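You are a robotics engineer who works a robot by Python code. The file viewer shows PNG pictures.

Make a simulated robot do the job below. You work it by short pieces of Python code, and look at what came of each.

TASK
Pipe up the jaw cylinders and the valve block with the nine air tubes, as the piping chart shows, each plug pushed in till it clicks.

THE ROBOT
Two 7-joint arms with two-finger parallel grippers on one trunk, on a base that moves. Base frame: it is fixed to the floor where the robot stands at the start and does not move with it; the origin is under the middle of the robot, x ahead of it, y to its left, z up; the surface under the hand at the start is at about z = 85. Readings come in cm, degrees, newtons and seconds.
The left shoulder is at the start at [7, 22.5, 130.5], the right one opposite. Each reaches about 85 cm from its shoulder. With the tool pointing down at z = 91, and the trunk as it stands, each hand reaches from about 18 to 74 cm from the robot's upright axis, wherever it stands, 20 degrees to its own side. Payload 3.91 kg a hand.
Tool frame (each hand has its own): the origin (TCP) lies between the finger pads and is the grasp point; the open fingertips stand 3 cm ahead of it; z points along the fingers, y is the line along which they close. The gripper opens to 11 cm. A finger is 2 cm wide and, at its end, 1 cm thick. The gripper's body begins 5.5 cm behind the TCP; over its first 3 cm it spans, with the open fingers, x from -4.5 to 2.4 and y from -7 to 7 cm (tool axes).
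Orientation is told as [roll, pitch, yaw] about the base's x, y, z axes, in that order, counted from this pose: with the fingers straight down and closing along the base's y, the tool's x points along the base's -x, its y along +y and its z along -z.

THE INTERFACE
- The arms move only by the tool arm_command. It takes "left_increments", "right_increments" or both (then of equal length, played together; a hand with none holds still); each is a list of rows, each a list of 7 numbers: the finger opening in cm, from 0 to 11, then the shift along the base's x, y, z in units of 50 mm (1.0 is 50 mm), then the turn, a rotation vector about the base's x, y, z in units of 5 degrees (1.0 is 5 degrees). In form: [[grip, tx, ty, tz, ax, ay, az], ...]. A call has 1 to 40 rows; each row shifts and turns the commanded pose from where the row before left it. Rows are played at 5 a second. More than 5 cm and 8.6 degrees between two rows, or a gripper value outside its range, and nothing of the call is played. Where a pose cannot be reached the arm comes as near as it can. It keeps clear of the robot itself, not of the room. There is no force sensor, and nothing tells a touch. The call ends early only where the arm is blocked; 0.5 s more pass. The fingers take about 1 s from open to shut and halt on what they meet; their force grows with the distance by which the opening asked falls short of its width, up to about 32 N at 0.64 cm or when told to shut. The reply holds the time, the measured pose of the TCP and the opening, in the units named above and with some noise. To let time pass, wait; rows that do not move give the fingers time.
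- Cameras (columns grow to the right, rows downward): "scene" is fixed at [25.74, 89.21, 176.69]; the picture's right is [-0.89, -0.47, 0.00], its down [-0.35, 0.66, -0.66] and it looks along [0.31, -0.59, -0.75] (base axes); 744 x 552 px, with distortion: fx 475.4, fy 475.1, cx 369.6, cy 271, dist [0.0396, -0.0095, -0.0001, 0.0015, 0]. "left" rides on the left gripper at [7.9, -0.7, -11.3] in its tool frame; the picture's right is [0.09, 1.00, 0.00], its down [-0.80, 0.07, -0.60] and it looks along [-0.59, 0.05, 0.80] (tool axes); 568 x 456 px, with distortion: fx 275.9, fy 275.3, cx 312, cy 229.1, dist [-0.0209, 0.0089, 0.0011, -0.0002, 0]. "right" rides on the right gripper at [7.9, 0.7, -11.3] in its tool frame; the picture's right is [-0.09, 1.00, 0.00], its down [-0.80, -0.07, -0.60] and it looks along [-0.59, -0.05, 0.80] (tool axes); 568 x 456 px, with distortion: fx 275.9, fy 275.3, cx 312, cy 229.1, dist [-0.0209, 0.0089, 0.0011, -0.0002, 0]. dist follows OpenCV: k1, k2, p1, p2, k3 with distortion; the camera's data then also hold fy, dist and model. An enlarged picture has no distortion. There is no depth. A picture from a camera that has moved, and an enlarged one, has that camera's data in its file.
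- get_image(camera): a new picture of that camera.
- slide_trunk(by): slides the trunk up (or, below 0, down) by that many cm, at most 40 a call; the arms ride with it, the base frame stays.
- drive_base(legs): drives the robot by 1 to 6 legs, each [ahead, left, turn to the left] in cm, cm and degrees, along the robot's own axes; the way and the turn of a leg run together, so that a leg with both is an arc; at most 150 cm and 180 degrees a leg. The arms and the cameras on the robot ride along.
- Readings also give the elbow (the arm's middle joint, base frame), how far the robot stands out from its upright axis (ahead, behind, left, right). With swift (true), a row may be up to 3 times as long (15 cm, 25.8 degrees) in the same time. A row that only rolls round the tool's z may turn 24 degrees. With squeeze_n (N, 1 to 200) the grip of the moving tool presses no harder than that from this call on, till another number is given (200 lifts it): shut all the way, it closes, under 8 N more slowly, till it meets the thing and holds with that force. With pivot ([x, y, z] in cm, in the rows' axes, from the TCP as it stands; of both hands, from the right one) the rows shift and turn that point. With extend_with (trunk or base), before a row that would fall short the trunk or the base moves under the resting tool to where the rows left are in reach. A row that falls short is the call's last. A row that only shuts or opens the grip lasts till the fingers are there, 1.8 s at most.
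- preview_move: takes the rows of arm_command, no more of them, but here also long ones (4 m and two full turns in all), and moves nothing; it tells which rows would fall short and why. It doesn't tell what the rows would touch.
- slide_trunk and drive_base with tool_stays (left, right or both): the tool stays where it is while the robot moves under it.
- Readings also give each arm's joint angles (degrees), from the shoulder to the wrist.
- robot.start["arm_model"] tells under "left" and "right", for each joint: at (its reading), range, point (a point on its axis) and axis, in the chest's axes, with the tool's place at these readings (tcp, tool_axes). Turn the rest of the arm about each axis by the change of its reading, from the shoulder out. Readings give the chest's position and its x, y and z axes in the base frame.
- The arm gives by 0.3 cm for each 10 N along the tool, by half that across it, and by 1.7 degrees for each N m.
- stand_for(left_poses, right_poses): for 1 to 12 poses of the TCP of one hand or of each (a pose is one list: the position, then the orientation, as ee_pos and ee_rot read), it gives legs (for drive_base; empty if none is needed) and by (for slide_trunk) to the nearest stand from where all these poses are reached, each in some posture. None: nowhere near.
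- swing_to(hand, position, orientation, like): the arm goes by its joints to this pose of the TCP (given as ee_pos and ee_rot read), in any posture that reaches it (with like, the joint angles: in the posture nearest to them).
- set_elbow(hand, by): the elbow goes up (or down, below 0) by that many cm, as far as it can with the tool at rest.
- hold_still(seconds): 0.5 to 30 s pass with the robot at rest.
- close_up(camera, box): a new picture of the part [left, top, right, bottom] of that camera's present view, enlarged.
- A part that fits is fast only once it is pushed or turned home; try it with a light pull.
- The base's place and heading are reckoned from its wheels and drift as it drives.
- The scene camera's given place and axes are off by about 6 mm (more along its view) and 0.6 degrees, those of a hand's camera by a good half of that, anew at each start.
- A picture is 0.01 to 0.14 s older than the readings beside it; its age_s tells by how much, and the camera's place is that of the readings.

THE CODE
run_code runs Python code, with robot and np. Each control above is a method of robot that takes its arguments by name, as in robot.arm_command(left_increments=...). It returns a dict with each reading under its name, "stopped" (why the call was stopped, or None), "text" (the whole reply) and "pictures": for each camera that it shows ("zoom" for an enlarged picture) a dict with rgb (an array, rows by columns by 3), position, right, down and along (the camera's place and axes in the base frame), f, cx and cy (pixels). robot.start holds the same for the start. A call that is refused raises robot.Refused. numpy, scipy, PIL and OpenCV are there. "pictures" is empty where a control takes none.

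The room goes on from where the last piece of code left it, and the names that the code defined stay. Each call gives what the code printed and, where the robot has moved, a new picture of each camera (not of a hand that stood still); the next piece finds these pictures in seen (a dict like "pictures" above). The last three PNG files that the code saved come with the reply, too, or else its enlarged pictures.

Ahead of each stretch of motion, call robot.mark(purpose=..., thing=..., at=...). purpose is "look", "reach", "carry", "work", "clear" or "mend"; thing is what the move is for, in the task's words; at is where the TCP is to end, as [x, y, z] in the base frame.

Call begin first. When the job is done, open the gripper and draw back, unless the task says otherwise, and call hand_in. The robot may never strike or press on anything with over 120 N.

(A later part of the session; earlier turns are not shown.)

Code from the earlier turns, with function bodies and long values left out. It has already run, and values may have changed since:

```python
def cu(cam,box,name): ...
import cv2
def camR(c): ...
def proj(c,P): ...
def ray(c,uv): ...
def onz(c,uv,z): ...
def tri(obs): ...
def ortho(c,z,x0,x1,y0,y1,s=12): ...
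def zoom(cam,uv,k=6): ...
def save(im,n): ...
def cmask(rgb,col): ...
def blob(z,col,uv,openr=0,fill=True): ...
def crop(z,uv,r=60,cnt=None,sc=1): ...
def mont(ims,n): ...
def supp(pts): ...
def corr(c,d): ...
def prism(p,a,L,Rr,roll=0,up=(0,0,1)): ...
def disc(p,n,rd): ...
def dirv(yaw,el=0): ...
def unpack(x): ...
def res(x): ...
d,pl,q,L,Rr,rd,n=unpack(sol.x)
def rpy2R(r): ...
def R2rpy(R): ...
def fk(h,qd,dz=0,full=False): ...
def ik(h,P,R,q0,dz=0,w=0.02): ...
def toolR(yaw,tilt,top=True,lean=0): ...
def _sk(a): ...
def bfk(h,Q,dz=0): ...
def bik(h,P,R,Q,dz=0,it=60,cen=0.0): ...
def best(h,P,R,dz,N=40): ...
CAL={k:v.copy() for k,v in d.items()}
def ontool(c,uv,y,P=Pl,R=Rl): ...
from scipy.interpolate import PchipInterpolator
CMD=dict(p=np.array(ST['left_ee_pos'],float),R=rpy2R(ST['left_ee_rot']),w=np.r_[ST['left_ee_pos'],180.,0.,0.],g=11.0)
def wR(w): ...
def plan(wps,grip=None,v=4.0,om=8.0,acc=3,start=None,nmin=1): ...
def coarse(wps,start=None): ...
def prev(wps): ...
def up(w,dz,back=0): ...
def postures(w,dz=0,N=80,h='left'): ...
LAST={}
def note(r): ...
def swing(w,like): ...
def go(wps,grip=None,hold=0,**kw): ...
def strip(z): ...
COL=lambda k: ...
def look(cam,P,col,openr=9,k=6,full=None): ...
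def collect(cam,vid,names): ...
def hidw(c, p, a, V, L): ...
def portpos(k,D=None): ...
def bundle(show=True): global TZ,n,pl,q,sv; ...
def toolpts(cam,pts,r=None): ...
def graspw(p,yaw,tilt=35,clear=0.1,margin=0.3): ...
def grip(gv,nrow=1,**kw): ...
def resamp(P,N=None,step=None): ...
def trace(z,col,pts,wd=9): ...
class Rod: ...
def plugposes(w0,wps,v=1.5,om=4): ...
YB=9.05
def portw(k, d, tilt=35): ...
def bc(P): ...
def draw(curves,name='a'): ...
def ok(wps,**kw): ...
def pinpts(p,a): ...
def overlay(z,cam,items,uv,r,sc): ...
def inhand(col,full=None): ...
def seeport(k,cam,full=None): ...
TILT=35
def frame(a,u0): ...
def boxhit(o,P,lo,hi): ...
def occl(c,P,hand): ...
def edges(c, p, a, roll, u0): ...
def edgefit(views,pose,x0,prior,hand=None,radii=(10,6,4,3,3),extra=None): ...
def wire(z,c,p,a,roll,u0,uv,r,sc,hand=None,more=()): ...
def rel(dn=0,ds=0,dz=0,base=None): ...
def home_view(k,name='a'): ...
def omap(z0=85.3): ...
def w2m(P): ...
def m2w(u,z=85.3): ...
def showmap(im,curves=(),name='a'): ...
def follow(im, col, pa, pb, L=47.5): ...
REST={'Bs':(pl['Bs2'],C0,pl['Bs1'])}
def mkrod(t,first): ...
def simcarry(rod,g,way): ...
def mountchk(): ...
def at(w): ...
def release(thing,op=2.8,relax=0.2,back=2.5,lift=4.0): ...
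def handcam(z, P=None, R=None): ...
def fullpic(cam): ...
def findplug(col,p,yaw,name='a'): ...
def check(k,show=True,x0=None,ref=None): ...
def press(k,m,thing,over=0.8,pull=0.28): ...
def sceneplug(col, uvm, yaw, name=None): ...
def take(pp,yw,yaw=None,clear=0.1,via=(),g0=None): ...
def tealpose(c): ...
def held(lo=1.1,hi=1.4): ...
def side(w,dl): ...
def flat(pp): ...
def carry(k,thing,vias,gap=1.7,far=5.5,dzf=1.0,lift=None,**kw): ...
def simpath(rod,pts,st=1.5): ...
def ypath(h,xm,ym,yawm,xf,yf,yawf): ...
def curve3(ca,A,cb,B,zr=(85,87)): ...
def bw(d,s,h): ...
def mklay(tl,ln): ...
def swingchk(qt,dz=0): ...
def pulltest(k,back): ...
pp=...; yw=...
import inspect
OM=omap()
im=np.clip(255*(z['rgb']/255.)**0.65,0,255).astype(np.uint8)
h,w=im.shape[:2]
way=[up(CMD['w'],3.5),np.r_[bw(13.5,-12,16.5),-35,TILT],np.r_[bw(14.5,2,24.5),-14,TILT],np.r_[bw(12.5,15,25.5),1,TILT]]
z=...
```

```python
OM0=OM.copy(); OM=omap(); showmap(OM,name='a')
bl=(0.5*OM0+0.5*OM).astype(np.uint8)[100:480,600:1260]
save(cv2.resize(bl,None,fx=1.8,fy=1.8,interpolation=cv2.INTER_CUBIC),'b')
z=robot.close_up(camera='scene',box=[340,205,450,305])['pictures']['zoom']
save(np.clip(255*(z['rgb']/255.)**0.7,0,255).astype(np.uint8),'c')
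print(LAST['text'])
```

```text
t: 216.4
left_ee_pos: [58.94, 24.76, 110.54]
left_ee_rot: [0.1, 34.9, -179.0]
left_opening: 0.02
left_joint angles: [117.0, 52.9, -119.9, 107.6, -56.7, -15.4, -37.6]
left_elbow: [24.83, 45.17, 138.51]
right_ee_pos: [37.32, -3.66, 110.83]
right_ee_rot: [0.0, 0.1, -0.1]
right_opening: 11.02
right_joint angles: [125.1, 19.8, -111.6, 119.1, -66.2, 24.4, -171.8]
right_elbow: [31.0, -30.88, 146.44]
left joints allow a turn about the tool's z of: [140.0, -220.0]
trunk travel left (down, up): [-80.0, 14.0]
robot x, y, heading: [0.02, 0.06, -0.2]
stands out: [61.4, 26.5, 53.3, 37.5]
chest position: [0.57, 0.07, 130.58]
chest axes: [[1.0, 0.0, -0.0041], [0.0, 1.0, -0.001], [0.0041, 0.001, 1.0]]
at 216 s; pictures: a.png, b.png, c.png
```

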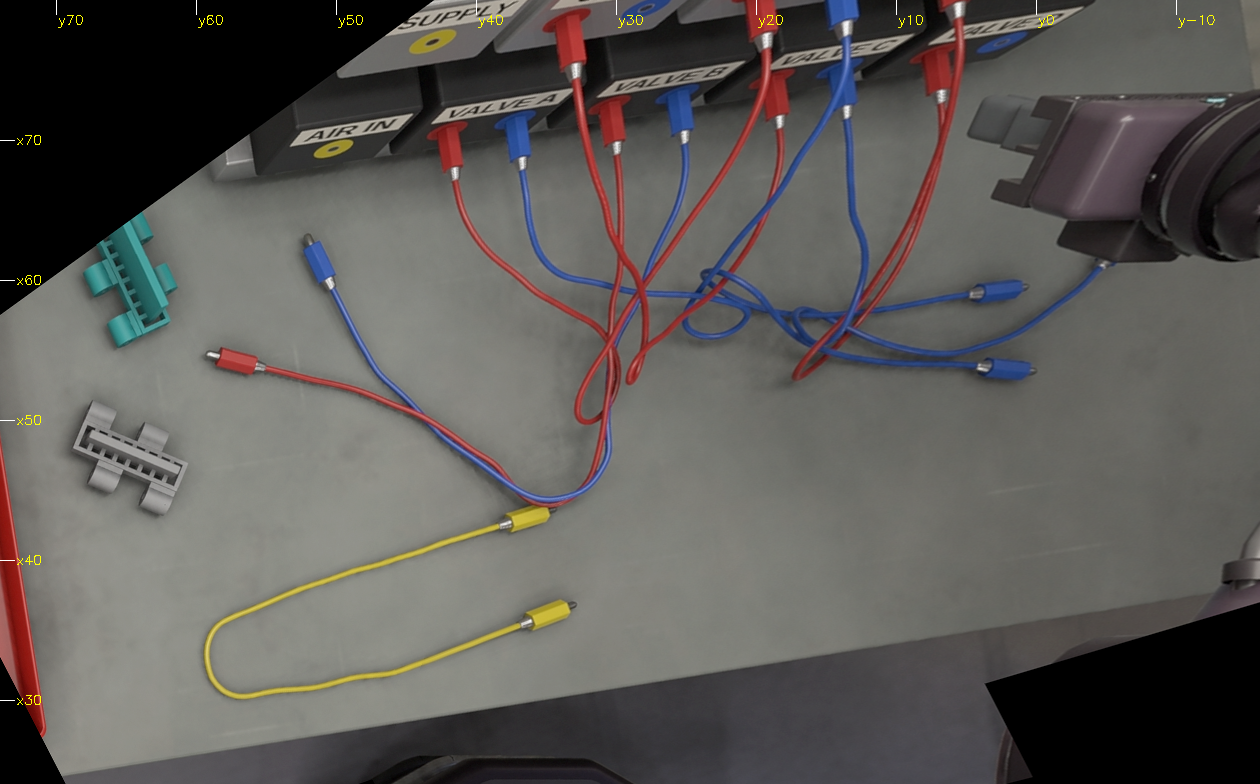

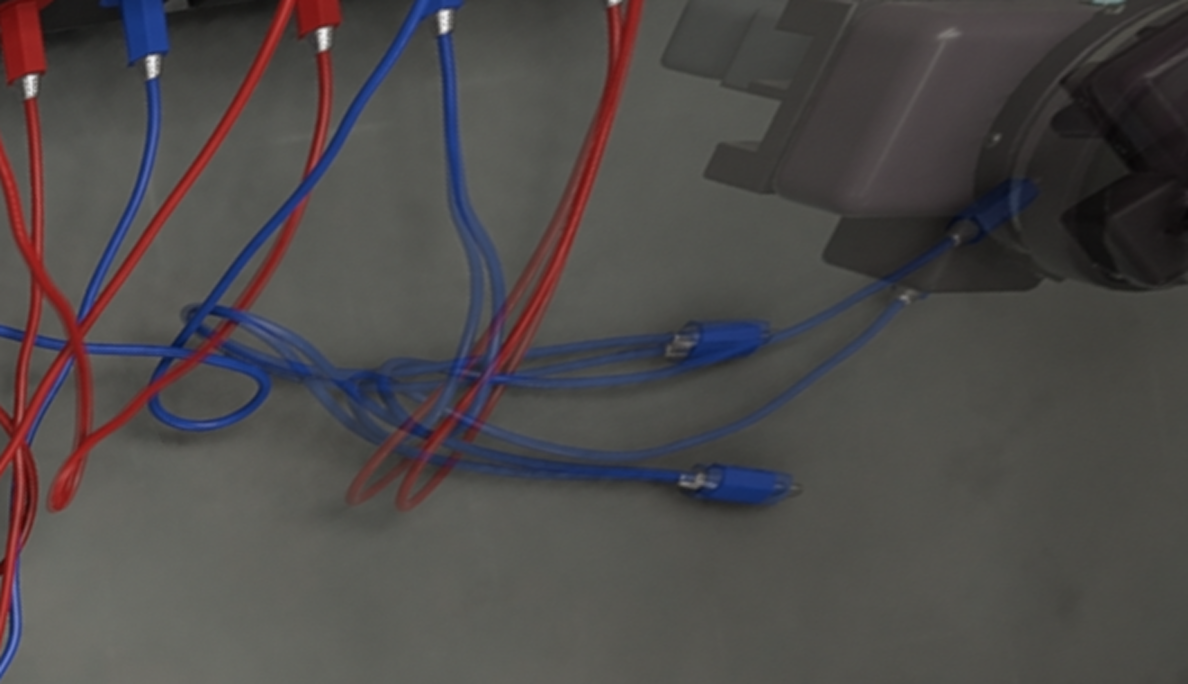

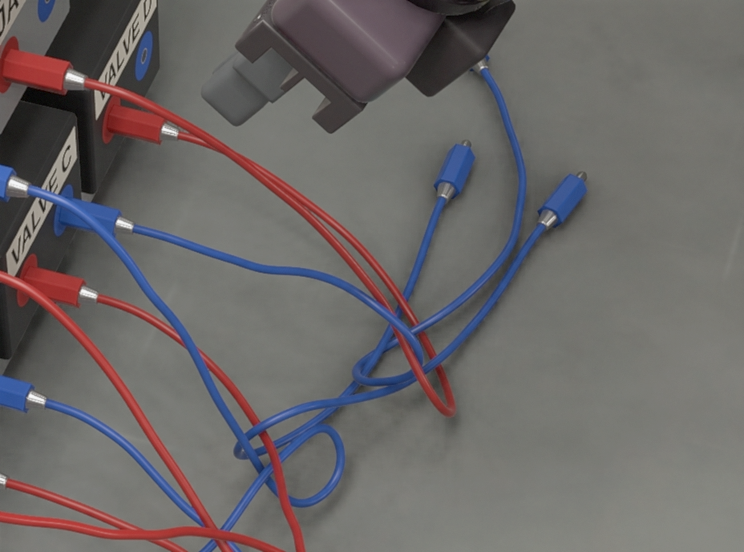

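```python
def big(uv,half,name,k=6,g=0.65,size=1000):
    z=zoom('scene',uv,k); im=z['rgb']; h,w=im.shape[:2]
    A=im[h//2-half:h//2+half,w//2-half:w//2+half]
    A=cv2.resize(A,(size,size),interpolation=cv2.INTER_CUBIC)
    save(np.clip(255*(A/255.)**g,0,255).astype(np.uint8),name); return z
z1=big((400,268),120,'a'); z2=big((378,290),120,'b'); z3=big((378,315),170,'c')
```

```text
at 216 s; pictures: a.png, b.png, c.png
```

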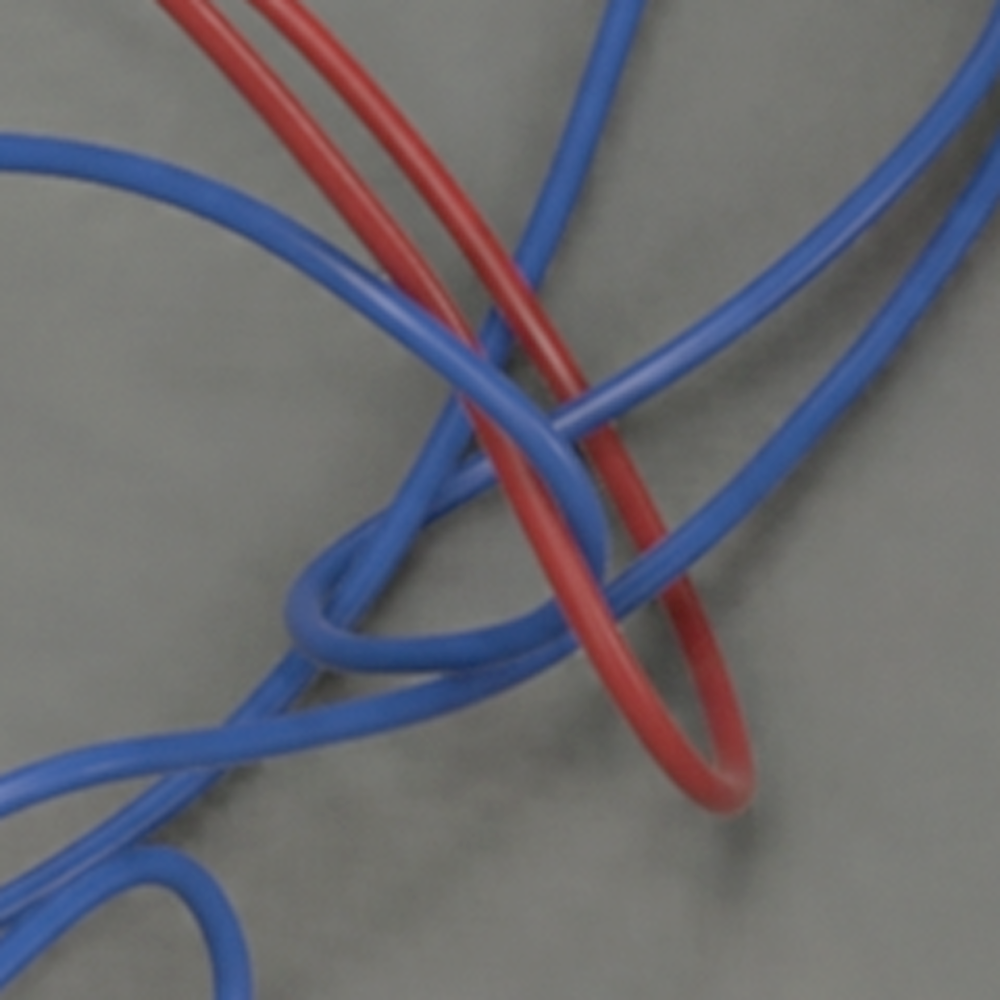

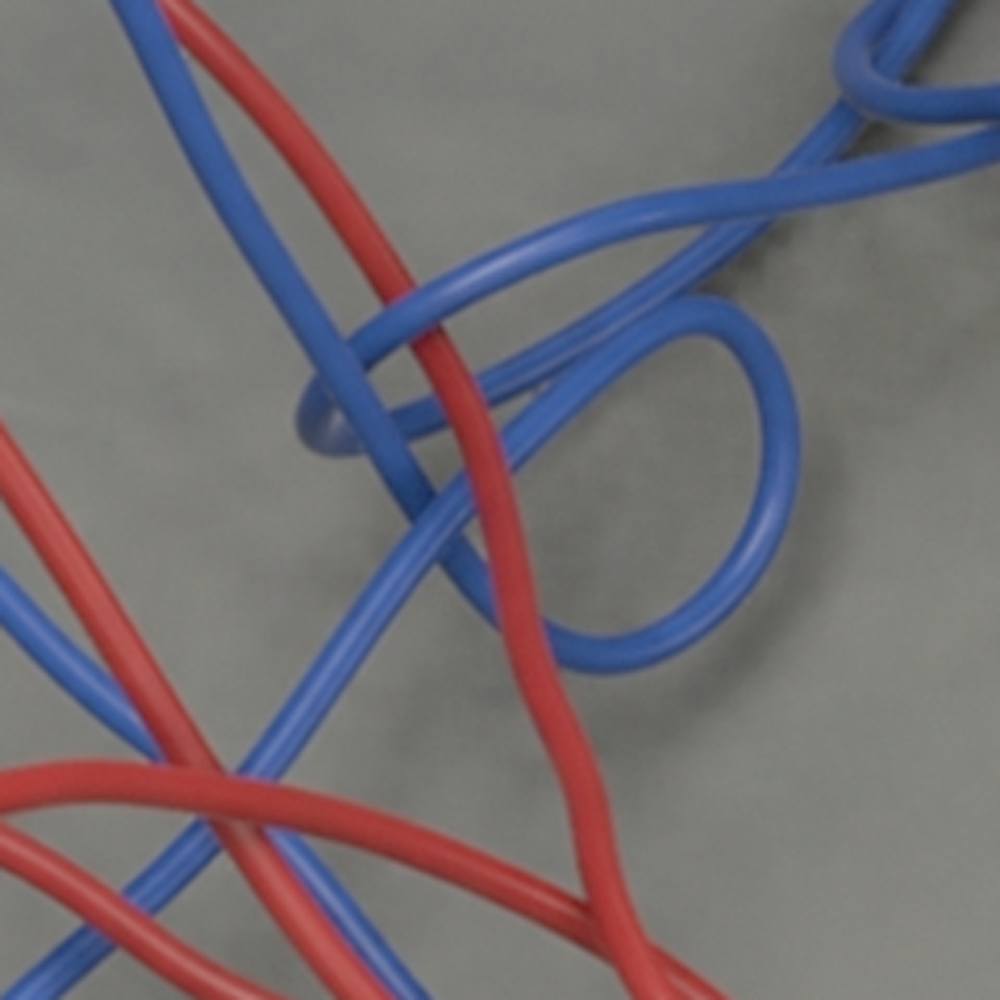

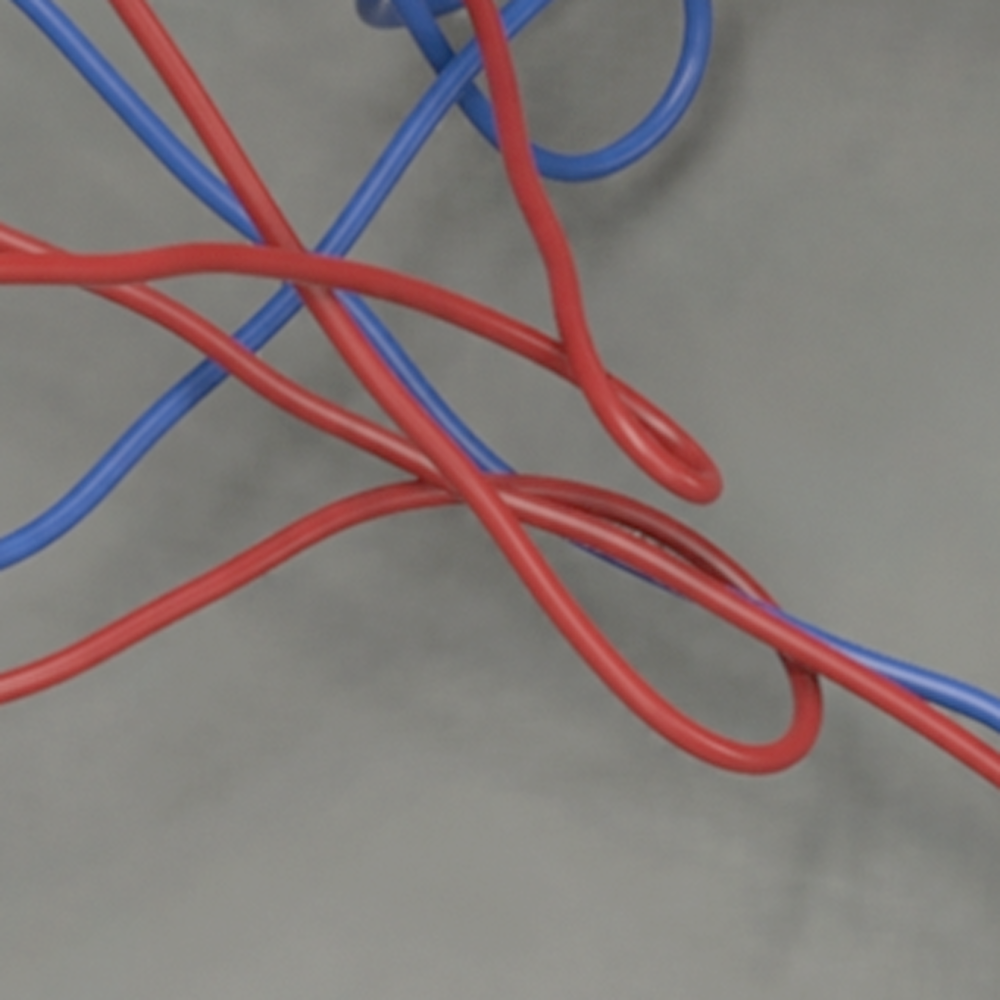

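```python
fs=robot.get_image(camera='scene')['pictures']['scene']; CS=corr(fs,CAL['scene'])
U0,V0,KK=285,195,6.5
def stitch(U0=285,V0=195,W=160,H=195,KK=6.5):
    us=U0+np.arange(int(W*KK))/KK; vs=V0+np.arange(int(H*KK))/KK; UU,VV=np.meshgrid(us,vs)
    K=np.array([[fs['f'],0,fs['cx']],[0,fs.get('fy',fs['f']),fs['cy']],[0,0,1.]])
    nn=cv2.undistortPoints(np.c_[UU.ravel(),VV.ravel()].reshape(-1,1,2),K,np.array(fs['dist'],float)).reshape(-1,2)
    P=np.array(fs['position'])+100*np.c_[nn,np.ones(len(nn))]@camR(fs)
    out=np.zeros(UU.shape+(3,),np.uint8); best=np.full(UU.shape,-1e9)
    for u in (U0+45,U0+W-45):
        for v in (V0+35,V0+H/2,V0+H-35):
            z=zoom('scene',(u,v),6); w=proj(z,P).reshape(UU.shape+(2,)).astype(np.float32); h_,w_=z['rgb'].shape[:2]
            dd=np.minimum(np.minimum(w[...,0],w_-1-w[...,0]),np.minimum(w[...,1],h_-1-w[...,1])); im=cv2.remap(z['rgb'],w[...,0],w[...,1],cv2.INTER_CUBIC)
            k=dd>best; out[k]=im[k]; best[k]=dd[k]
    return np.clip(255*(out/255.)**0.7,0,255).astype(np.uint8)
ST=stitch(); im=ST.copy()
for x in range(0,im.shape[1],100):
    for y in range(0,im.shape[0],100): cv2.drawMarker(im,(x,y),(0,255,0),cv2.MARKER_CROSS,8,1)
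    cv2.putText(im,str(x),(x+2,14),0,0.45,(255,255,0),1)
for y in range(0,im.shape[0],100): cv2.putText(im,str(y),(2,y-3),0,0.45,(255,255,0),1)
save(im,'a'); save(im[:1,:1],'b'); save(im[:1,:1],'c')
import os
for f in ('b.png','c.png'):
    if os.path.exists(f): os.remove(f)
```

```text
at 216 s; pictures: a.png
```

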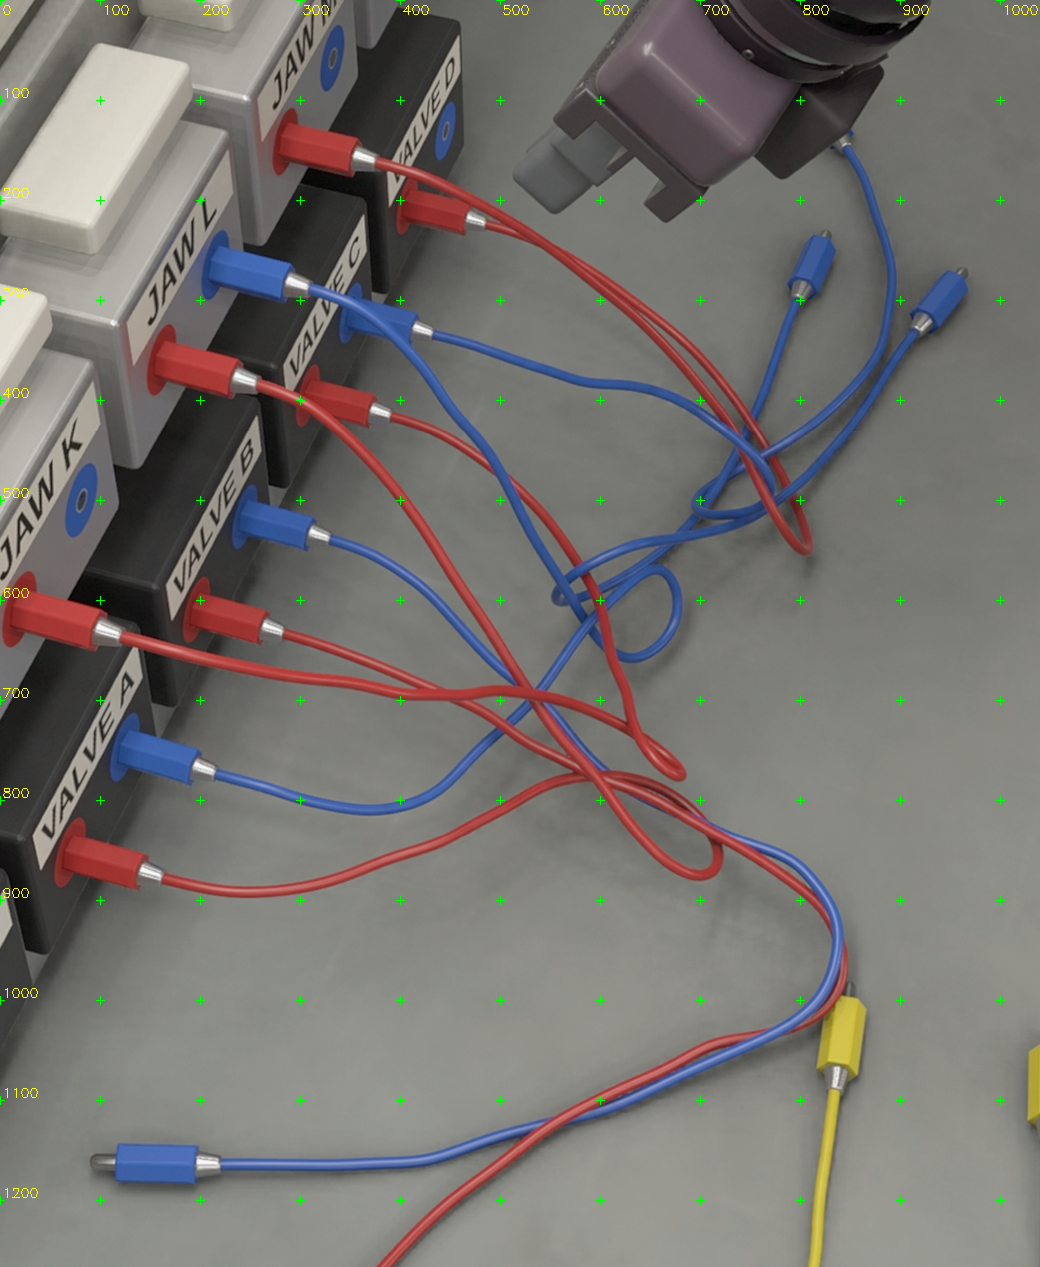

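```python
TR={
'Rb':('Dr','Mr',[(487,222,5.9),(540,240,5.6),(600,275,4.9),(660,318,3.8),(710,365,2.7),(745,415,1.7),(770,450,0.9),(790,487,0.7),(805,525,0.9),(808,548,1.6),(795,545,2.6),(770,505,3.6),(745,460,4.8),(715,400,7),(660,330,9.7),(600,278,12.3),(540,237,14.8),(480,200,16.9),(430,175,18.2),(377,160,18.9)]),
'Bb':('Cb',None,[(433,332,5.9),(500,352,5.8),(580,380,5.6),(640,387,5.9),(700,410,6.2),(740,440,6.1),(768,470,5.0),(773,495,3.6),(760,510,2.5),(730,517,1.9),(702,513,1.3),(697,500,0.5),(715,483,0.2),(745,463,0.8),(768,447,1.45),(820,413,1.3),(865,370,0.7),(888,320,0.25),(890,265,0.2),(872,200,0.3),(848,150,0.55)]),
'Ba':(None,None,[(800,302,0.55),(775,360,0.3),(750,420,0.25),(735,455,0.45),(718,485,0.75),(700,515,0.6),(675,545,0.3),(640,572,0.7),(600,593,1.8),(572,602,2.9),(556,597,4.0),(565,582,4.9),(590,565,5.3),(635,545,4.5),(680,537,3.0),(730,528,1.9),(765,510,1.5),(790,487,1.25),(830,450,0.8),(865,405,0.3),(895,360,0.3),(918,332,0.55)]),
'Ra':('Cr','Kr',[(392,416,5.9),(450,440,5.5),(505,480,5.0),(555,525,4.6),(588,570,4.6),(603,610,5.2),(612,660,6.2),(630,705,7.2),(640,740,7.9),(660,770,7.8),(680,778,7),(680,762,6.2),(640,735,6.4),(590,707,7.9),(530,692,10.2),(450,694,12.7),(350,683,15.3),(250,670,17.4),(180,652,18.5),(122,636,18.9)]),
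'Bs':('Lb','Ab',[(310,288,18.9),(365,308,18.2),(420,365,16.2),(480,445,12.7),(520,515,9.6),(562,585,6.2),(585,622,3.9),(608,648,2.3),(635,658,1.3),(668,640,0.9),(680,605,1.3),(660,568,2.4),(630,582,3.5),(600,608,4.3),(575,635,4.8),(540,685,5.0),(495,735,4.6),(440,790,4.5),(380,810,4.9),(300,798,5.5),(215,772,5.9)]),
'Rc':('Lr','Ar',[(258,383,18.9),(320,410,18.1),(390,485,15.6),(460,585,12.3),(530,692,9.0),(600,785,6.5),(650,850,4.4),(695,876,2.7),(718,858,1.6),(705,820,1.6),(670,790,2.7),(615,775,4.0),(560,783,4.4),(500,810,4.6),(420,850,4.9),(330,882,5.3),(250,893,5.7),(163,878,5.9)]),
'Bc':('Bb',None,[(330,538,5.9),(390,562,5.6),(440,605,5.0),(490,660,4.3),(540,700,3.7),(590,755,3.2),(615,778,2.9),(650,800,2.7),(712,828,2.3),(790,858,1.9),(828,905,1.4),(838,945,1.1),(820,1000,0.8),(770,1035,0.4),(680,1078,0.2),(560,1120,0.2),(490,1138,0.2),(420,1160,0.2),(320,1165,0.3),(220,1165,0.55)]),
'Rd':('Br',None,[(283,631,5.9),(350,655,5.9),(430,690,5.8),(495,720,5.6),(550,755,5.3),(600,778,4.9),(660,803,4.1),(712,830,3.0),(780,868,1.6),(825,910,0.7),(843,965,0.25),(820,1015,0.2),(770,1035,0.85),(710,1045,0.9),(640,1080,0.8),(560,1122,0.7),(480,1180,0.3),(420,1225,0.2),(380,1268,0.25),(345,1305,0.55)])}
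from scipy.interpolate import CubicSpline
from scipy.spatial import cKDTree
def tr3(pts): return np.array([onz(CS,(U0+x/KK,V0+y/KK),85+h) for x,y,h in pts])
def B3(P):
    b=bc(P); return b*[-1,1,1]     # d,s,h
CUR={}
for t,(a,b,pts) in TR.items():
    P=B3(tr3(pts)); u=np.r_[0,np.cumsum(np.linalg.norm(np.diff(P,axis=0),axis=1))]; f=CubicSpline(u,P); D=f(np.linspace(0,u[-1],800)); s_=np.r_[0,np.cumsum(np.linalg.norm(np.diff(D,axis=0),axis=1))]
    CUR[t]=np.c_[[np.interp(np.linspace(0,s_[-1],34),s_,D[:,i]) for i in range(3)]].T
    print(t,round(s_[-1],1),np.round(P[0],1),np.round(P[-1],1), 'dmax',P[:,0].max().round(1))
for t in REST:
    C=REST[t][1]; print(t,np.linalg.norm(np.diff(C,axis=0),axis=1).sum().round(1),end='; ')
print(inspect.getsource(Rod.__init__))
```

```text
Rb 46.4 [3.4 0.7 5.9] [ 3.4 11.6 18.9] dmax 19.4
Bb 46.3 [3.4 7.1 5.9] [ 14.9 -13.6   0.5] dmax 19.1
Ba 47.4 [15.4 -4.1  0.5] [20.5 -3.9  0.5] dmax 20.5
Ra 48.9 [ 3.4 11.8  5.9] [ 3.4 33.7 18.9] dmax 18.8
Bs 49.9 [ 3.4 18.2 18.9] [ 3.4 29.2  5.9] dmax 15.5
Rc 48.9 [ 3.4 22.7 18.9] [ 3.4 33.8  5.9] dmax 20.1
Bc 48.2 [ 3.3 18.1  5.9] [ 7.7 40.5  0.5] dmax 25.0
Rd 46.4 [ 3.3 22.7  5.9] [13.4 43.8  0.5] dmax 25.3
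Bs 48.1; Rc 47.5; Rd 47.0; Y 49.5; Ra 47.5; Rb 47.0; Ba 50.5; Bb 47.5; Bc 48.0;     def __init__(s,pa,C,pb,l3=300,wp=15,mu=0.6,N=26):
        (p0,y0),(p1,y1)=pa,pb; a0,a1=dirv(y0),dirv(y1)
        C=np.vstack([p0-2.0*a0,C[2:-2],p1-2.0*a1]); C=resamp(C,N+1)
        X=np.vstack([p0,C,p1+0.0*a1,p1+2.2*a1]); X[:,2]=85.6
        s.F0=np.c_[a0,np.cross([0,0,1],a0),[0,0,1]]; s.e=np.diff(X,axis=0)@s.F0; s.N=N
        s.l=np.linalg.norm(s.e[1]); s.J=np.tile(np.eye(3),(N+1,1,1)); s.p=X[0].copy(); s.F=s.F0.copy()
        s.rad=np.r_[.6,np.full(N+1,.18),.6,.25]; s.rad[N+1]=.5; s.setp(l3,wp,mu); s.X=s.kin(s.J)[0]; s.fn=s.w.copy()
at 216 s; pictures: none, as the robot has not moved
```

```python
import time,copy
class Net:
    def __init__(s,CUR,ends,L=47.0,mu=0.6,EI=1.0,w=0.0012,ks=40.):
        s.names=list(CUR); X=[]; s.off={}; fix=[]; s.mu=mu; s.ks=ks
        for t in s.names:
            C=CUR[t]; a,b=ends[t]; s.off[t]=len(X); ex=[]
            for e,p,p2 in ((a,C[0],C[1]),(b,C[-1],C[-2])):
                if e: ex.append(np.array([0,p[1],p[2]]))
                else:
                    v=(p-p2)*[1,1,0]; ex.append(p+3.4*v/np.linalg.norm(v))
            X+= [ex[0]]+list(C)+[ex[1]]; fix+=[bool(a)]*2+[False]*(len(C)-2)+[bool(b)]*2
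        s.X=np.array(X); s.fix=np.array(fix); s.M=M=len(C)+2; N=len(X); s.V=np.zeros_like(s.X)
        k=np.arange(N-1)%M; s.valid=k<M-1; s.isplug=(k==0)|(k==M-2)
        s.l0=np.where(s.isplug,3.4,L/(M-3)); s.r=np.where(s.isplug,.5,.2); s.kseg=ks*s.valid
        s.kb=EI/(L/(M-3))*(s.valid[:-1]&s.valid[1:])*np.where(s.isplug[:-1]|s.isplug[1:],2,1)
        kn=np.arange(N)%M; pl_=(kn<2)|(kn>=M-2); s.rn=np.where(pl_,.55,.2); s.W=np.where(pl_,w*6,w*L/(M-3)); s.m=(s.W/981.)[:,None]*1.5
        s.dt=0.75*np.sqrt(s.m.min()/ks); s.segs=np.where(s.valid)[0]; s.cnt=0; s.F=np.zeros_like(s.X)
    def pairs(s):
        c=(s.X[s.segs]+s.X[s.segs+1])/2; P=cKDTree(c).query_pairs(3.9,output_type='ndarray'); i,j=s.segs[P[:,0]],s.segs[P[:,1]]
        k=(np.abs(i-j)>2)|(i//s.M!=j//s.M); i,j=i[k],j[k]; a,b,D=s.closest(i,j); k=np.linalg.norm(D,axis=1)<s.r[i]+s.r[j]+.7; s.i,s.j=i[k],j[k]
    def closest(s,i,j):
        X=s.X; p,q_=X[i],X[j]; u,v=X[i+1]-p,X[j+1]-q_; w=p-q_; e=np.einsum
        A,B,C,D,E=e('ij,ij->i',u,u),e('ij,ij->i',u,v),e('ij,ij->i',v,v),e('ij,ij->i',u,w),e('ij,ij->i',v,w)
        a=np.clip((B*E-C*D+.5e-3*A*C)/(A*C*1.001-B*B),0,1); b=np.clip((B*a+E)/C,0,1); a=np.clip((B*b-D)/A,0,1)
        return a,b,w+a[:,None]*u-b[:,None]*v
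    def step(s,damp=6.):
        if s.cnt%25==0: s.pairs()
        s.cnt+=1; X,V,dt=s.X,s.V,s.dt; E=X[1:]-X[:-1]; l=np.sqrt((E*E).sum(1)); T=E/l[:,None]
        s.ten=s.kseg*(l-s.l0); f=(s.ten+s.kseg*dt*.3*((V[1:]-V[:-1])*T).sum(1))[:,None]*T
        c=(T[:-1]*T[1:]).sum(1)[:,None]; kb=s.kb[:,None]*(1+.5*(1-c))
        f[:-1]-=kb*(T[1:]-c*T[:-1])/l[:-1,None]; f[1:]-=kb*(T[:-1]-c*T[1:])/l[1:,None]
        F=np.zeros_like(X); F[:-1]+=f; F[1:]-=f; F[:,2]-=s.W
        i,j=s.i,s.j; a,b,D=s.closest(i,j); d=np.sqrt((D*D).sum(1))+1e-9; pen=s.r[i]+s.r[j]-d; k=pen>0; s.pen=pen.max() if len(pen) else 0
        if k.any():
            i,j,a,b,nn=i[k],j[k],a[k,None],b[k,None],D[k]/d[k,None]; fn=.35*s.ks*pen[k]
            vr=V[i]*(1-a)+V[i+1]*a-V[j]*(1-b)-V[j+1]*b; vt=vr-(vr*nn).sum(1)[:,None]*nn; sp=np.sqrt((vt*vt).sum(1))+1e-9
            g=fn[:,None]*nn-vt*np.minimum(s.mu*fn/sp,.2*s.m.min()/dt)[:,None]
            np.add.at(F,np.r_[i,i+1,j,j+1],np.vstack([g*(1-a),g*a,-g*(1-b),-g*b]))
        fn=np.maximum(0,s.rn-X[:,2])*s.ks*.2; F[:,2]+=fn; F[:,0]+=np.maximum(0,.2-X[:,0])*s.ks*.2*~s.fix
        sp=np.hypot(V[:,0],V[:,1])+1e-9; F[:,:2]-=V[:,:2]*np.minimum(.7*fn/sp,.3*s.m[:,0]/dt)[:,None]
        s.F=F; Vn=(V+F/s.m*dt)*(1-damp*dt); s.V=np.where(s.fix[:,None],V,Vn); s.X=X+s.V*dt
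    def run(s,T,damp=6.):
        for _ in range(int(T/s.dt)): s.step(damp)
    def idx(s,t,e): o=s.off[t]; return [o,o+1] if e==0 else [o+s.M-1,o+s.M-2]
    def plug(s,t,e):
        a,b=s.X[s.idx(t,e)]; v=a-b; return a,np.degrees(np.arctan2(v[1],-v[0]))+YB
    def move(s,t,e,wps,speed=22.,log=True):
        # wps: (d,s,h,yaw) of the plug's shoulder
        I=s.idx(t,e); s.fix[I]=True; p,y=s.plug(t,e); y+=360*np.round((wps[0][3]-y)/360); W=np.array([np.r_[p,y]]+[list(w) for w in wps],float)
        u=np.r_[0,np.cumsum(np.maximum(np.linalg.norm(np.diff(W[:,:3],axis=0),axis=1),np.abs(np.diff(W[:,3]))/4)+.1)]; f=PchipInterpolator(u,W); N=int(u[-1]/speed/s.dt)
        D=f(np.linspace(0,u[-1],N)); an=np.radians(D[:,3]-YB); Rr=D[:,:3]-3.4*np.c_[-np.cos(an),np.sin(an),0*an]; Rr[:,2]+=(s.X[I[1],2]-Rr[0,2])*np.clip(1-np.arange(N)/500,0,1); out=[]; acc=np.zeros(3); nb=N//12
        for k in range(N):
            s.V[I]=(np.array([D[k,:3],Rr[k]])-s.X[I])/s.dt; s.step(); acc+=s.F[I].sum(0)
            if k%nb==nb-1: out.append(np.linalg.norm(acc)/nb); acc=acc*0
        s.V[I]=0; s.run(.25,15)
        if log: print(t,e,'pull N',np.round(out,2),'end',round(np.linalg.norm(s.F[I].sum(0)),2),'pen',round(s.pen,2))
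    def tens(s): return {t:round(float(s.ten[s.off[t]+1:s.off[t]+s.M-2].max()),2) for t in s.names}
    def draw(s,sc=13):
        ims=[]; cols={'Rb':(230,40,40),'Ra':(240,130,30),'Rc':(200,60,160),'Rd':(150,30,30),'Bb':(30,60,255),'Ba':(0,190,210),'Bs':(120,120,200),'Bc':(20,130,60),'Y':(200,200,0)}
        for view in (0,1):
            H=(32 if view==0 else 24)*sc; im=np.full((H,70*sc,3),235,np.uint8); S=[]
            for t in s.names:
                C=s.X[s.off[t]:s.off[t]+s.M]; u=np.linspace(0,s.M-1,(s.M-1)*6+1); C=np.c_[[np.interp(u,np.arange(s.M),C[:,i]) for i in range(3)]].T
                for k in range(len(C)-1): S.append((C[k,2] if view==0 else C[k,0],t,C[max(k-1,0)],C[k],C[k+1],C[min(k+2,len(C)-1)],k<6 or k>=len(C)-7))
            px=lambda p:(int((48-p[1])*sc),int((p[0]+1)*sc if view==0 else (23-p[2])*sc))
            for _,t,p0,p,p2,p3,pl_ in sorted(S,key=lambda x:x[0]):
                cv2.line(im,px(p),px(p2),(235,235,235),8); cv2.polylines(im,[np.array([px(p0),px(p),px(p2),px(p3)])],False,cols[t],10 if pl_ else 4)
            ims.append(im)
        return np.vstack(ims)
ENDS={t:TR[t][:2] for t in TR}
t0=time.time(); N0=Net(CUR,ENDS); print(N0.dt); N0.step(); a0=N0.draw(); N0.run(.15,300); N0.run(.5,20); print(time.time()-t0,N0.tens(),N0.pen)
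save(np.vstack([a0[:416],N0.draw()]),'a')
```

```text
0.0001917012636336346
1.889458417892456 {'Rb': 0.04, 'Bb': -0.01, 'Ba': 0.02, 'Ra': 0.03, 'Bs': 0.0, 'Rc': 0.05, 'Bc': 0.0, 'Rd': 0.0} 0.007215844676099092
at 216 s; pictures: a.png
```

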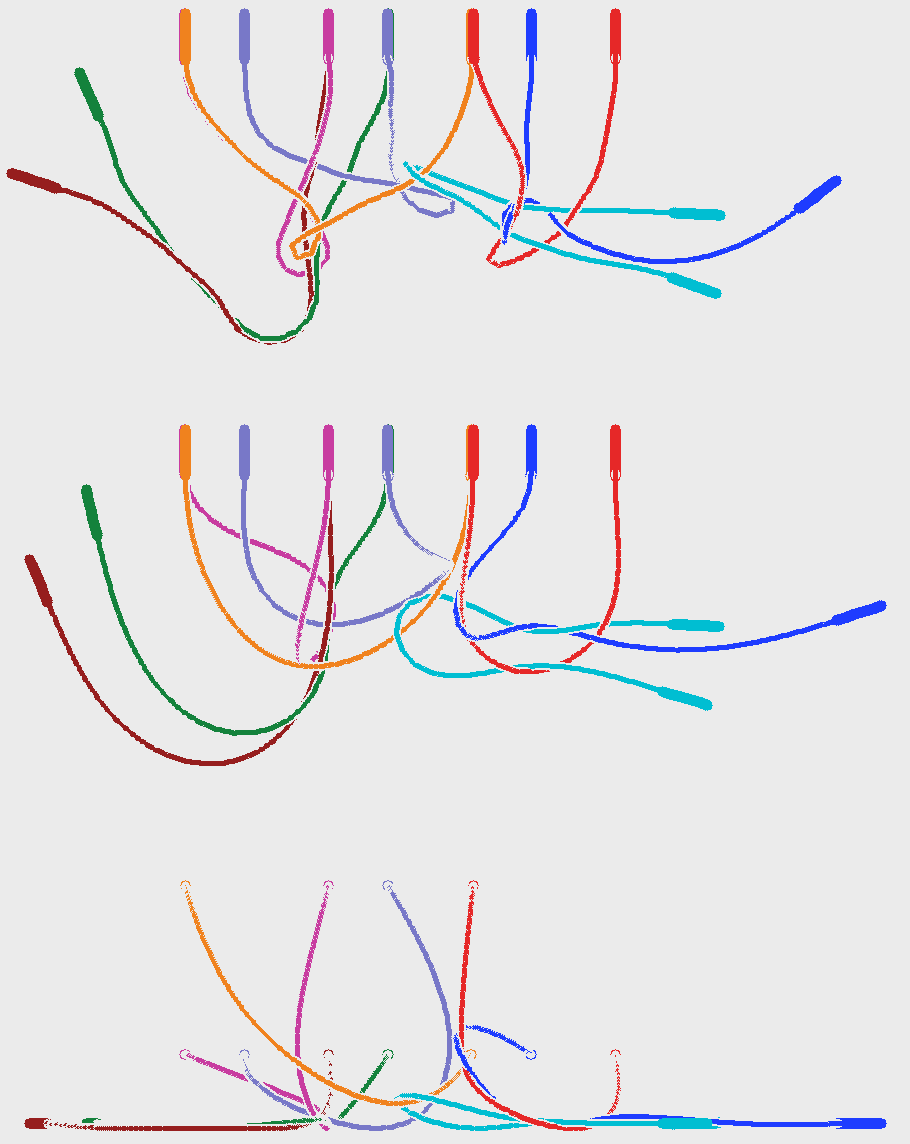

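```python
PS={k:B3(q[k])[0] for k in q}
def fin(k,far=4.5): _,s_,h_=PS[k]; return [(far,s_,h_+.8,YB),(1.8,s_,h_,YB),(0,s_,h_,YB)]
def lift(N,t,e,dz=3.5): p,y=N.plug(t,e); return [(p[0],p[1],p[2]+dz,y)]
def doBa1(N,k='Db'):
    N.move('Ba',0,lift(N,'Ba',0)+([(9,-6,7,-30)] if k=='Db' else [(12,-5,12,-45),(8,3,20,-5)])+fin(k))
def doBa2(N,k='Mb'):
    N.move('Ba',1,lift(N,'Ba',1)+([(15,-5,13,-45),(9,3,20,-5)] if k=='Mb' else [(12,-6,8,-30)])+fin(k))
def doBb(N):
    N.move('Bb',1,lift(N,'Bb',1)+[(12,-12,14,-35),(12,2,22,-14),(10,16,23,1),(7,26,21,8)]+fin('Kb'))
t0=time.time(); RES={}
for mu in (0.8,):
    N=copy.deepcopy(N0); N.mu=mu; doBa1(N); a=N.draw(9); doBa2(N); b=N.draw(9); RES['Q2',mu]=copy.deepcopy(N); doBb(N); c=N.draw(9); print(N.tens(),time.time()-t0); RES['Q',mu]=N
save(np.hstack([np.vstack([a,b]),np.vstack([c,c*0+235])]),'a')
```

```text
Ba 0 pull N [0.07 0.1  0.1  0.11 0.12 0.12 0.11 0.1  0.11 0.1  0.1  0.09] end 0.05 pen 0.01
Ba 1 pull N [0.06 0.09 0.09 0.1  0.1  0.1  0.1  0.09 0.08 0.08 0.09 0.1 ] end 0.07 pen 0.02
Bb 1 pull N [0.03 0.03 0.03 0.03 0.04 0.04 0.04 0.05 0.05 0.05 0.05 0.05] end 0.05 pen 0.01
{'Rb': 0.07, 'Bb': 0.04, 'Ba': 0.01, 'Ra': 0.05, 'Bs': 0.01, 'Rc': 0.05, 'Bc': 0.0, 'Rd': -0.0} 19.73167896270752
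at 216 s; pictures: a.png
```

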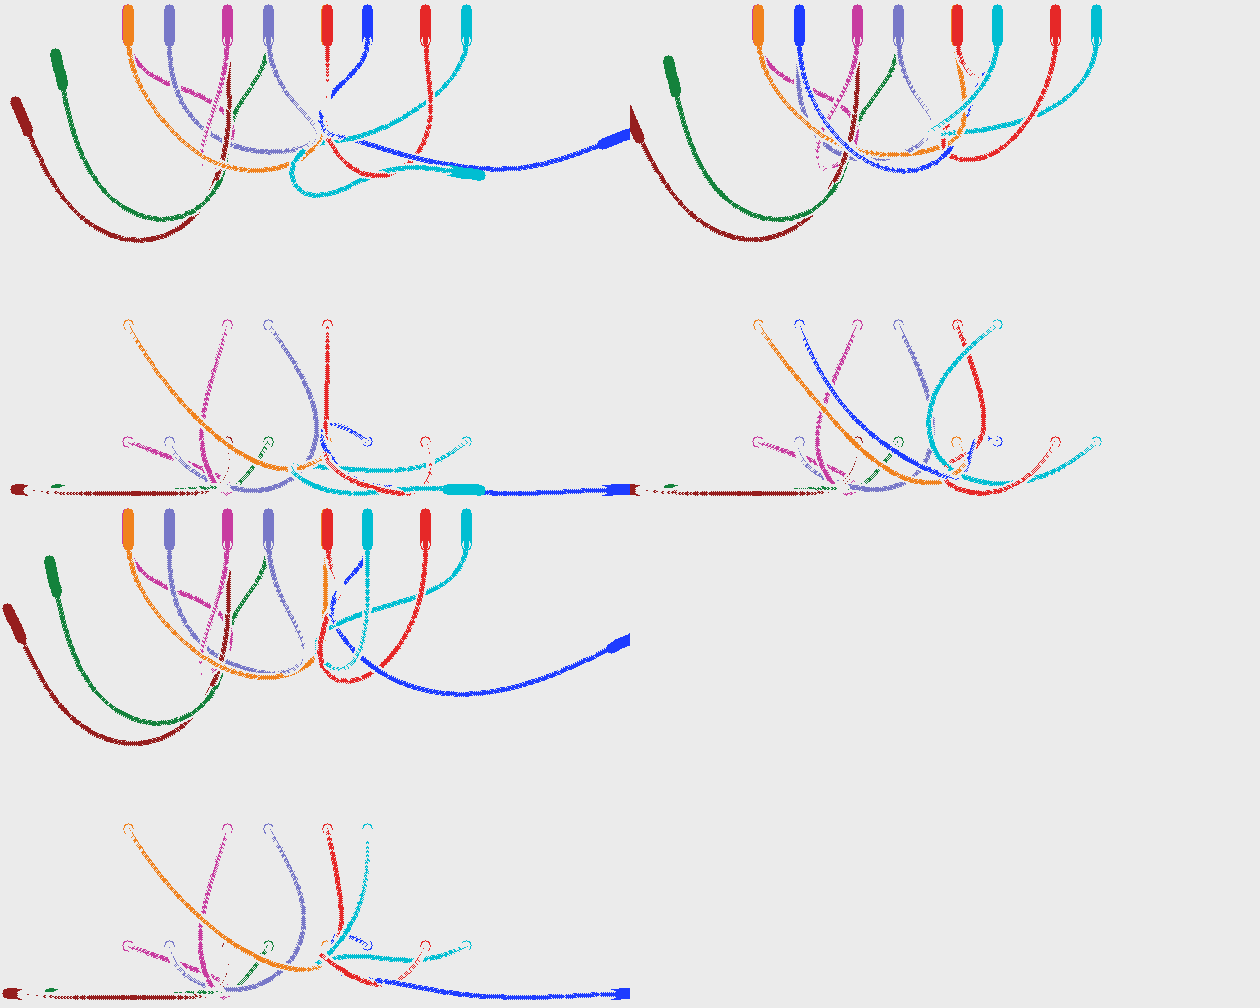

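```python
def crossings(N,names=None):
    out=[]; Wd=np.array([bw(*p) for p in N.X]); U=(proj(CS,Wd)-[U0,V0])*KK; Z=np.linalg.norm(Wd-CS['position'],axis=1)
    for i in N.segs:
        for j in N.segs:
            ti,tj=N.names[i//N.M],N.names[j//N.M]
            if abs(i-j)<2 or (names and ti not in names): continue
            A=np.c_[U[i+1]-U[i],U[j]-U[j+1]]
            if np.abs(U[i]-U[j]).max()>200 or abs(np.linalg.det(A))<1e-9: continue
            a,b=np.linalg.solve(A,U[j]-U[i])
            if 0<=a<1 and 0<=b<1: out.append((ti,i+a,tj,round(float(Z[j]*(1-b)+Z[j+1]*b-Z[i]*(1-a)-Z[i+1]*a),1),tuple(int(x) for x in U[i]+a*(U[i+1]-U[i]))))
    for t in names or N.names: print(t,':',' '.join(f"{'OVER' if o[3]>0 else 'under'}-{o[2]}{o[4]}[{abs(o[3])}]" for o in sorted(out,key=lambda o:o[1]) if o[0]==t))
Ni=Net(CUR,ENDS); crossings(Ni,['Bb','Ba','Bc','Rd','Bs'])
mp=0
for k in range(800): Ni.step(300); mp=max(mp,Ni.pen)
for k in range(2600): Ni.step(20); mp=max(mp,Ni.pen)
print('max pen',mp); crossings(Ni,['Bb','Ba'])
```

```text
Bb : under-Bs(376, 318)[16.7] OVER-Rb(732, 433)[0.5] OVER-Ba(741, 441)[7.6] OVER-Bb(755, 455)[6.0] under-Rb(768, 502)[0.8] OVER-Ba(702, 510)[0.7] under-Ba(721, 478)[0.5] under-Rb(746, 461)[5.2] under-Bb(755, 455)[6.0] OVER-Rb(767, 447)[0.5]
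Ba : under-Rb(749, 421)[1.7] under-Bb(741, 441)[7.6] under-Rb(738, 447)[6.5] OVER-Bb(721, 478)[0.5] under-Bb(702, 510)[0.7] under-Ba(681, 536)[3.4] under-Ra(598, 593)[3.9] under-Bs(571, 601)[3.0] under-Bs(563, 587)[1.9] OVER-Ra(586, 567)[0.8] OVER-Ba(681, 536)[3.4] under-Rb(769, 505)[2.9] OVER-Rb(790, 487)[0.7]
Bc : under-Ra(529, 692)[8.0] under-Rc(530, 693)[6.5] under-Bs(532, 694)[1.4] under-Rc(614, 776)[1.2] under-Rd(643, 796)[2.0] under-Rd(698, 822)[1.1] OVER-Rc(705, 825)[0.8] OVER-Rd(834, 930)[0.8] under-Rd(770, 1034)[0.4] under-Rd(566, 1118)[0.6]
Rd : under-Ra(437, 693)[9.1] OVER-Bs(503, 725)[1.1] under-Rc(592, 774)[2.2] OVER-Rc(595, 776)[0.9] OVER-Bc(643, 796)[2.0] OVER-Bc(698, 822)[1.1] OVER-Rc(706, 827)[1.8] under-Bc(834, 930)[0.8] OVER-Bc(770, 1034)[0.4] OVER-Bc(566, 1118)[0.6]
Bs : OVER-Bb(376, 318)[16.7] OVER-Ra(496, 473)[8.5] OVER-Ba(563, 587)[1.9] OVER-Ba(571, 601)[3.0] under-Bs(585, 622)[0.9] under-Ra(609, 646)[4.6] under-Ra(601, 606)[1.1] OVER-Bs(585, 622)[0.9] under-Ra(533, 692)[6.4] OVER-Bc(532, 694)[1.4] under-Rc(531, 694)[5.0] under-Rd(503, 725)[1.1]
max pen 0.19382015261545657
Bb : under-Bs(442, 334)[15.1] OVER-Rb(666, 492)[0.6] OVER-Ba(710, 519)[5.2] OVER-Ba(715, 512)[1.6] under-Ba(742, 455)[0.5] OVER-Rb(774, 411)[0.4]
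Ba : under-Rb(756, 387)[0.6] OVER-Bb(742, 455)[0.5] under-Bb(715, 512)[1.6] under-Bb(710, 519)[5.2] under-Rb(702, 527)[5.2] under-Ra(620, 599)[2.8] OVER-Ra(657, 665)[0.5] under-Rb(789, 529)[0.7] OVER-Rb(806, 478)[0.6]
at 216 s; pictures: none, as the robot has not moved
```

```python
def doRd(N): N.move('Rd',1,lift(N,'Rd',1)+[(14,38,14,50),(13,24,23,20),(11,10,23,10),(7,3,21,9)]+fin('Nr'))
def doBc(N): N.move('Bc',1,lift(N,'Bc',1)+[(12,36,14,20),(13,22,24,12),(11,8,23,10),(7,-2,21,9)]+fin('Nb'))
t0=time.time(); ims=[]
for mu,EI,L in ((1.2,.12,45.5),):
    N=Net(CUR,ENDS,L=L,mu=mu,EI=EI); N.run(.15,300); N.run(.4,20); ims.append(N.draw(9))
    doBa1(N); doBa2(N); ims.append(N.draw(9)); doBb(N); ims.append(N.draw(9)); doRd(N); doBc(N); ims.append(N.draw(9)); print(N.tens(),time.time()-t0)
save(np.vstack([np.hstack(ims[:2]),np.hstack(ims[2:])]),'a')
```

```text
Ba 0 pull N [0.04 0.05 0.05 0.05 0.05 0.06 0.06 0.06 0.05 0.06 0.06 0.06] end 0.03 pen 0.0
Ba 1 pull N [0.04 0.05 0.05 0.05 0.06 0.06 0.07 0.06 0.05 0.04 0.04 0.04] end 0.03 pen 0.0
Bb 1 pull N [0.03 0.03 0.03 0.04 0.05 0.05 0.05 0.05 0.05 0.05 0.06 0.06] end 0.05 pen 0.0
Rd 1 pull N [0.03 0.03 0.03 0.03 0.04 0.04 0.04 0.04 0.05 0.05 0.05 0.06] end 0.05 pen 0.0
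Bc 1 pull N [0.03 0.03 0.03 0.04 0.04 0.04 0.04 0.04 0.04 0.05 0.07 0.07] end 0.06 pen 0.0
{'Rb': 0.03, 'Bb': 0.02, 'Ba': 0.01, 'Ra': 0.02, 'Bs': 0.02, 'Rc': 0.02, 'Bc': 0.05, 'Rd': 0.02} 55.923076152801514
at 216 s; pictures: a.png
```

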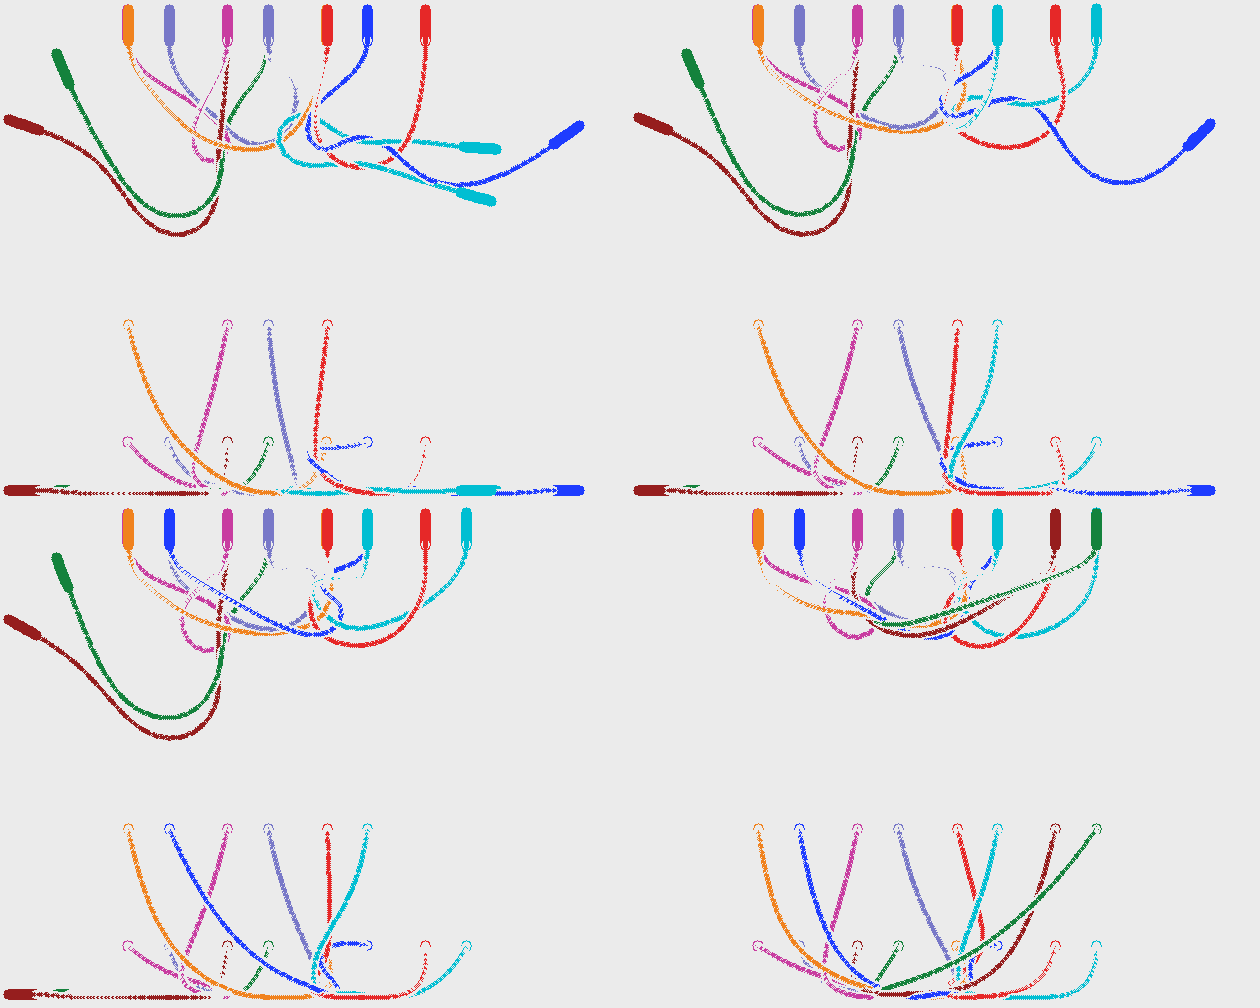

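```python
ims=[]; t0=time.time()
for mu,EI,L in ((0.8,1.,47),(1.2,.25,47)):
    N=Net(CUR,ENDS,L=L,mu=mu,EI=EI); N.run(.15,300); N.run(.4,20); print([np.round(np.r_[N.plug('Ba',e)],1) for e in (0,1)])
    doBb(N); ims.append(N.draw(9)); print([np.round(np.r_[N.plug('Ba',e)],1) for e in (0,1)]); doBa1(N); print(np.round(np.r_[N.plug('Ba',1)],1)); ims.append(N.draw(9))
save(np.vstack([np.hstack(ims[:2]),np.hstack(ims[2:])]),'a'); print(time.time()-t0)
```

```text
[array([ 15.4,  -7.3,   0.6, -85.6]), array([ 21.3,  -6.5,   0.6, -96.3])]
Bb 1 pull N [0.03 0.03 0.03 0.06 0.08 0.06 0.06 0.06 0.06 0.06 0.07 0.07] end 0.06 pen 0.01
[array([ 14.8,  -6.8,   0.5, -84.9]), array([ 12.7,  -1.2,   3.2, -49.7])]
Ba 0 pull N [0.04 0.05 0.06 0.07 0.08 0.09 0.09 0.09 0.09 0.09 0.08 0.09] end 0.05 pen 0.01
[ 16.8  -2.2   0.6 -46.2]
[array([ 15.8,  -7.4,   0.5, -88.4]), array([ 21.3,  -6.9,   0.5, -95.1])]
Bb 1 pull N [0.03 0.03 0.03 0.04 0.06 0.05 0.05 0.05 0.05 0.05 0.06 0.06] end 0.05 pen 0.0
[array([ 15.7,  -7.5,   0.5, -85.9]), array([  21.2,   -6.2,    0.5, -108.3])]
Ba 0 pull N [0.04 0.04 0.04 0.04 0.05 0.05 0.06 0.05 0.05 0.05 0.06 0.06] end 0.03 pen 0.0
[  21.1   -6.2    0.5 -111.2]
41.06034255027771
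at 216 s; pictures: a.png
```

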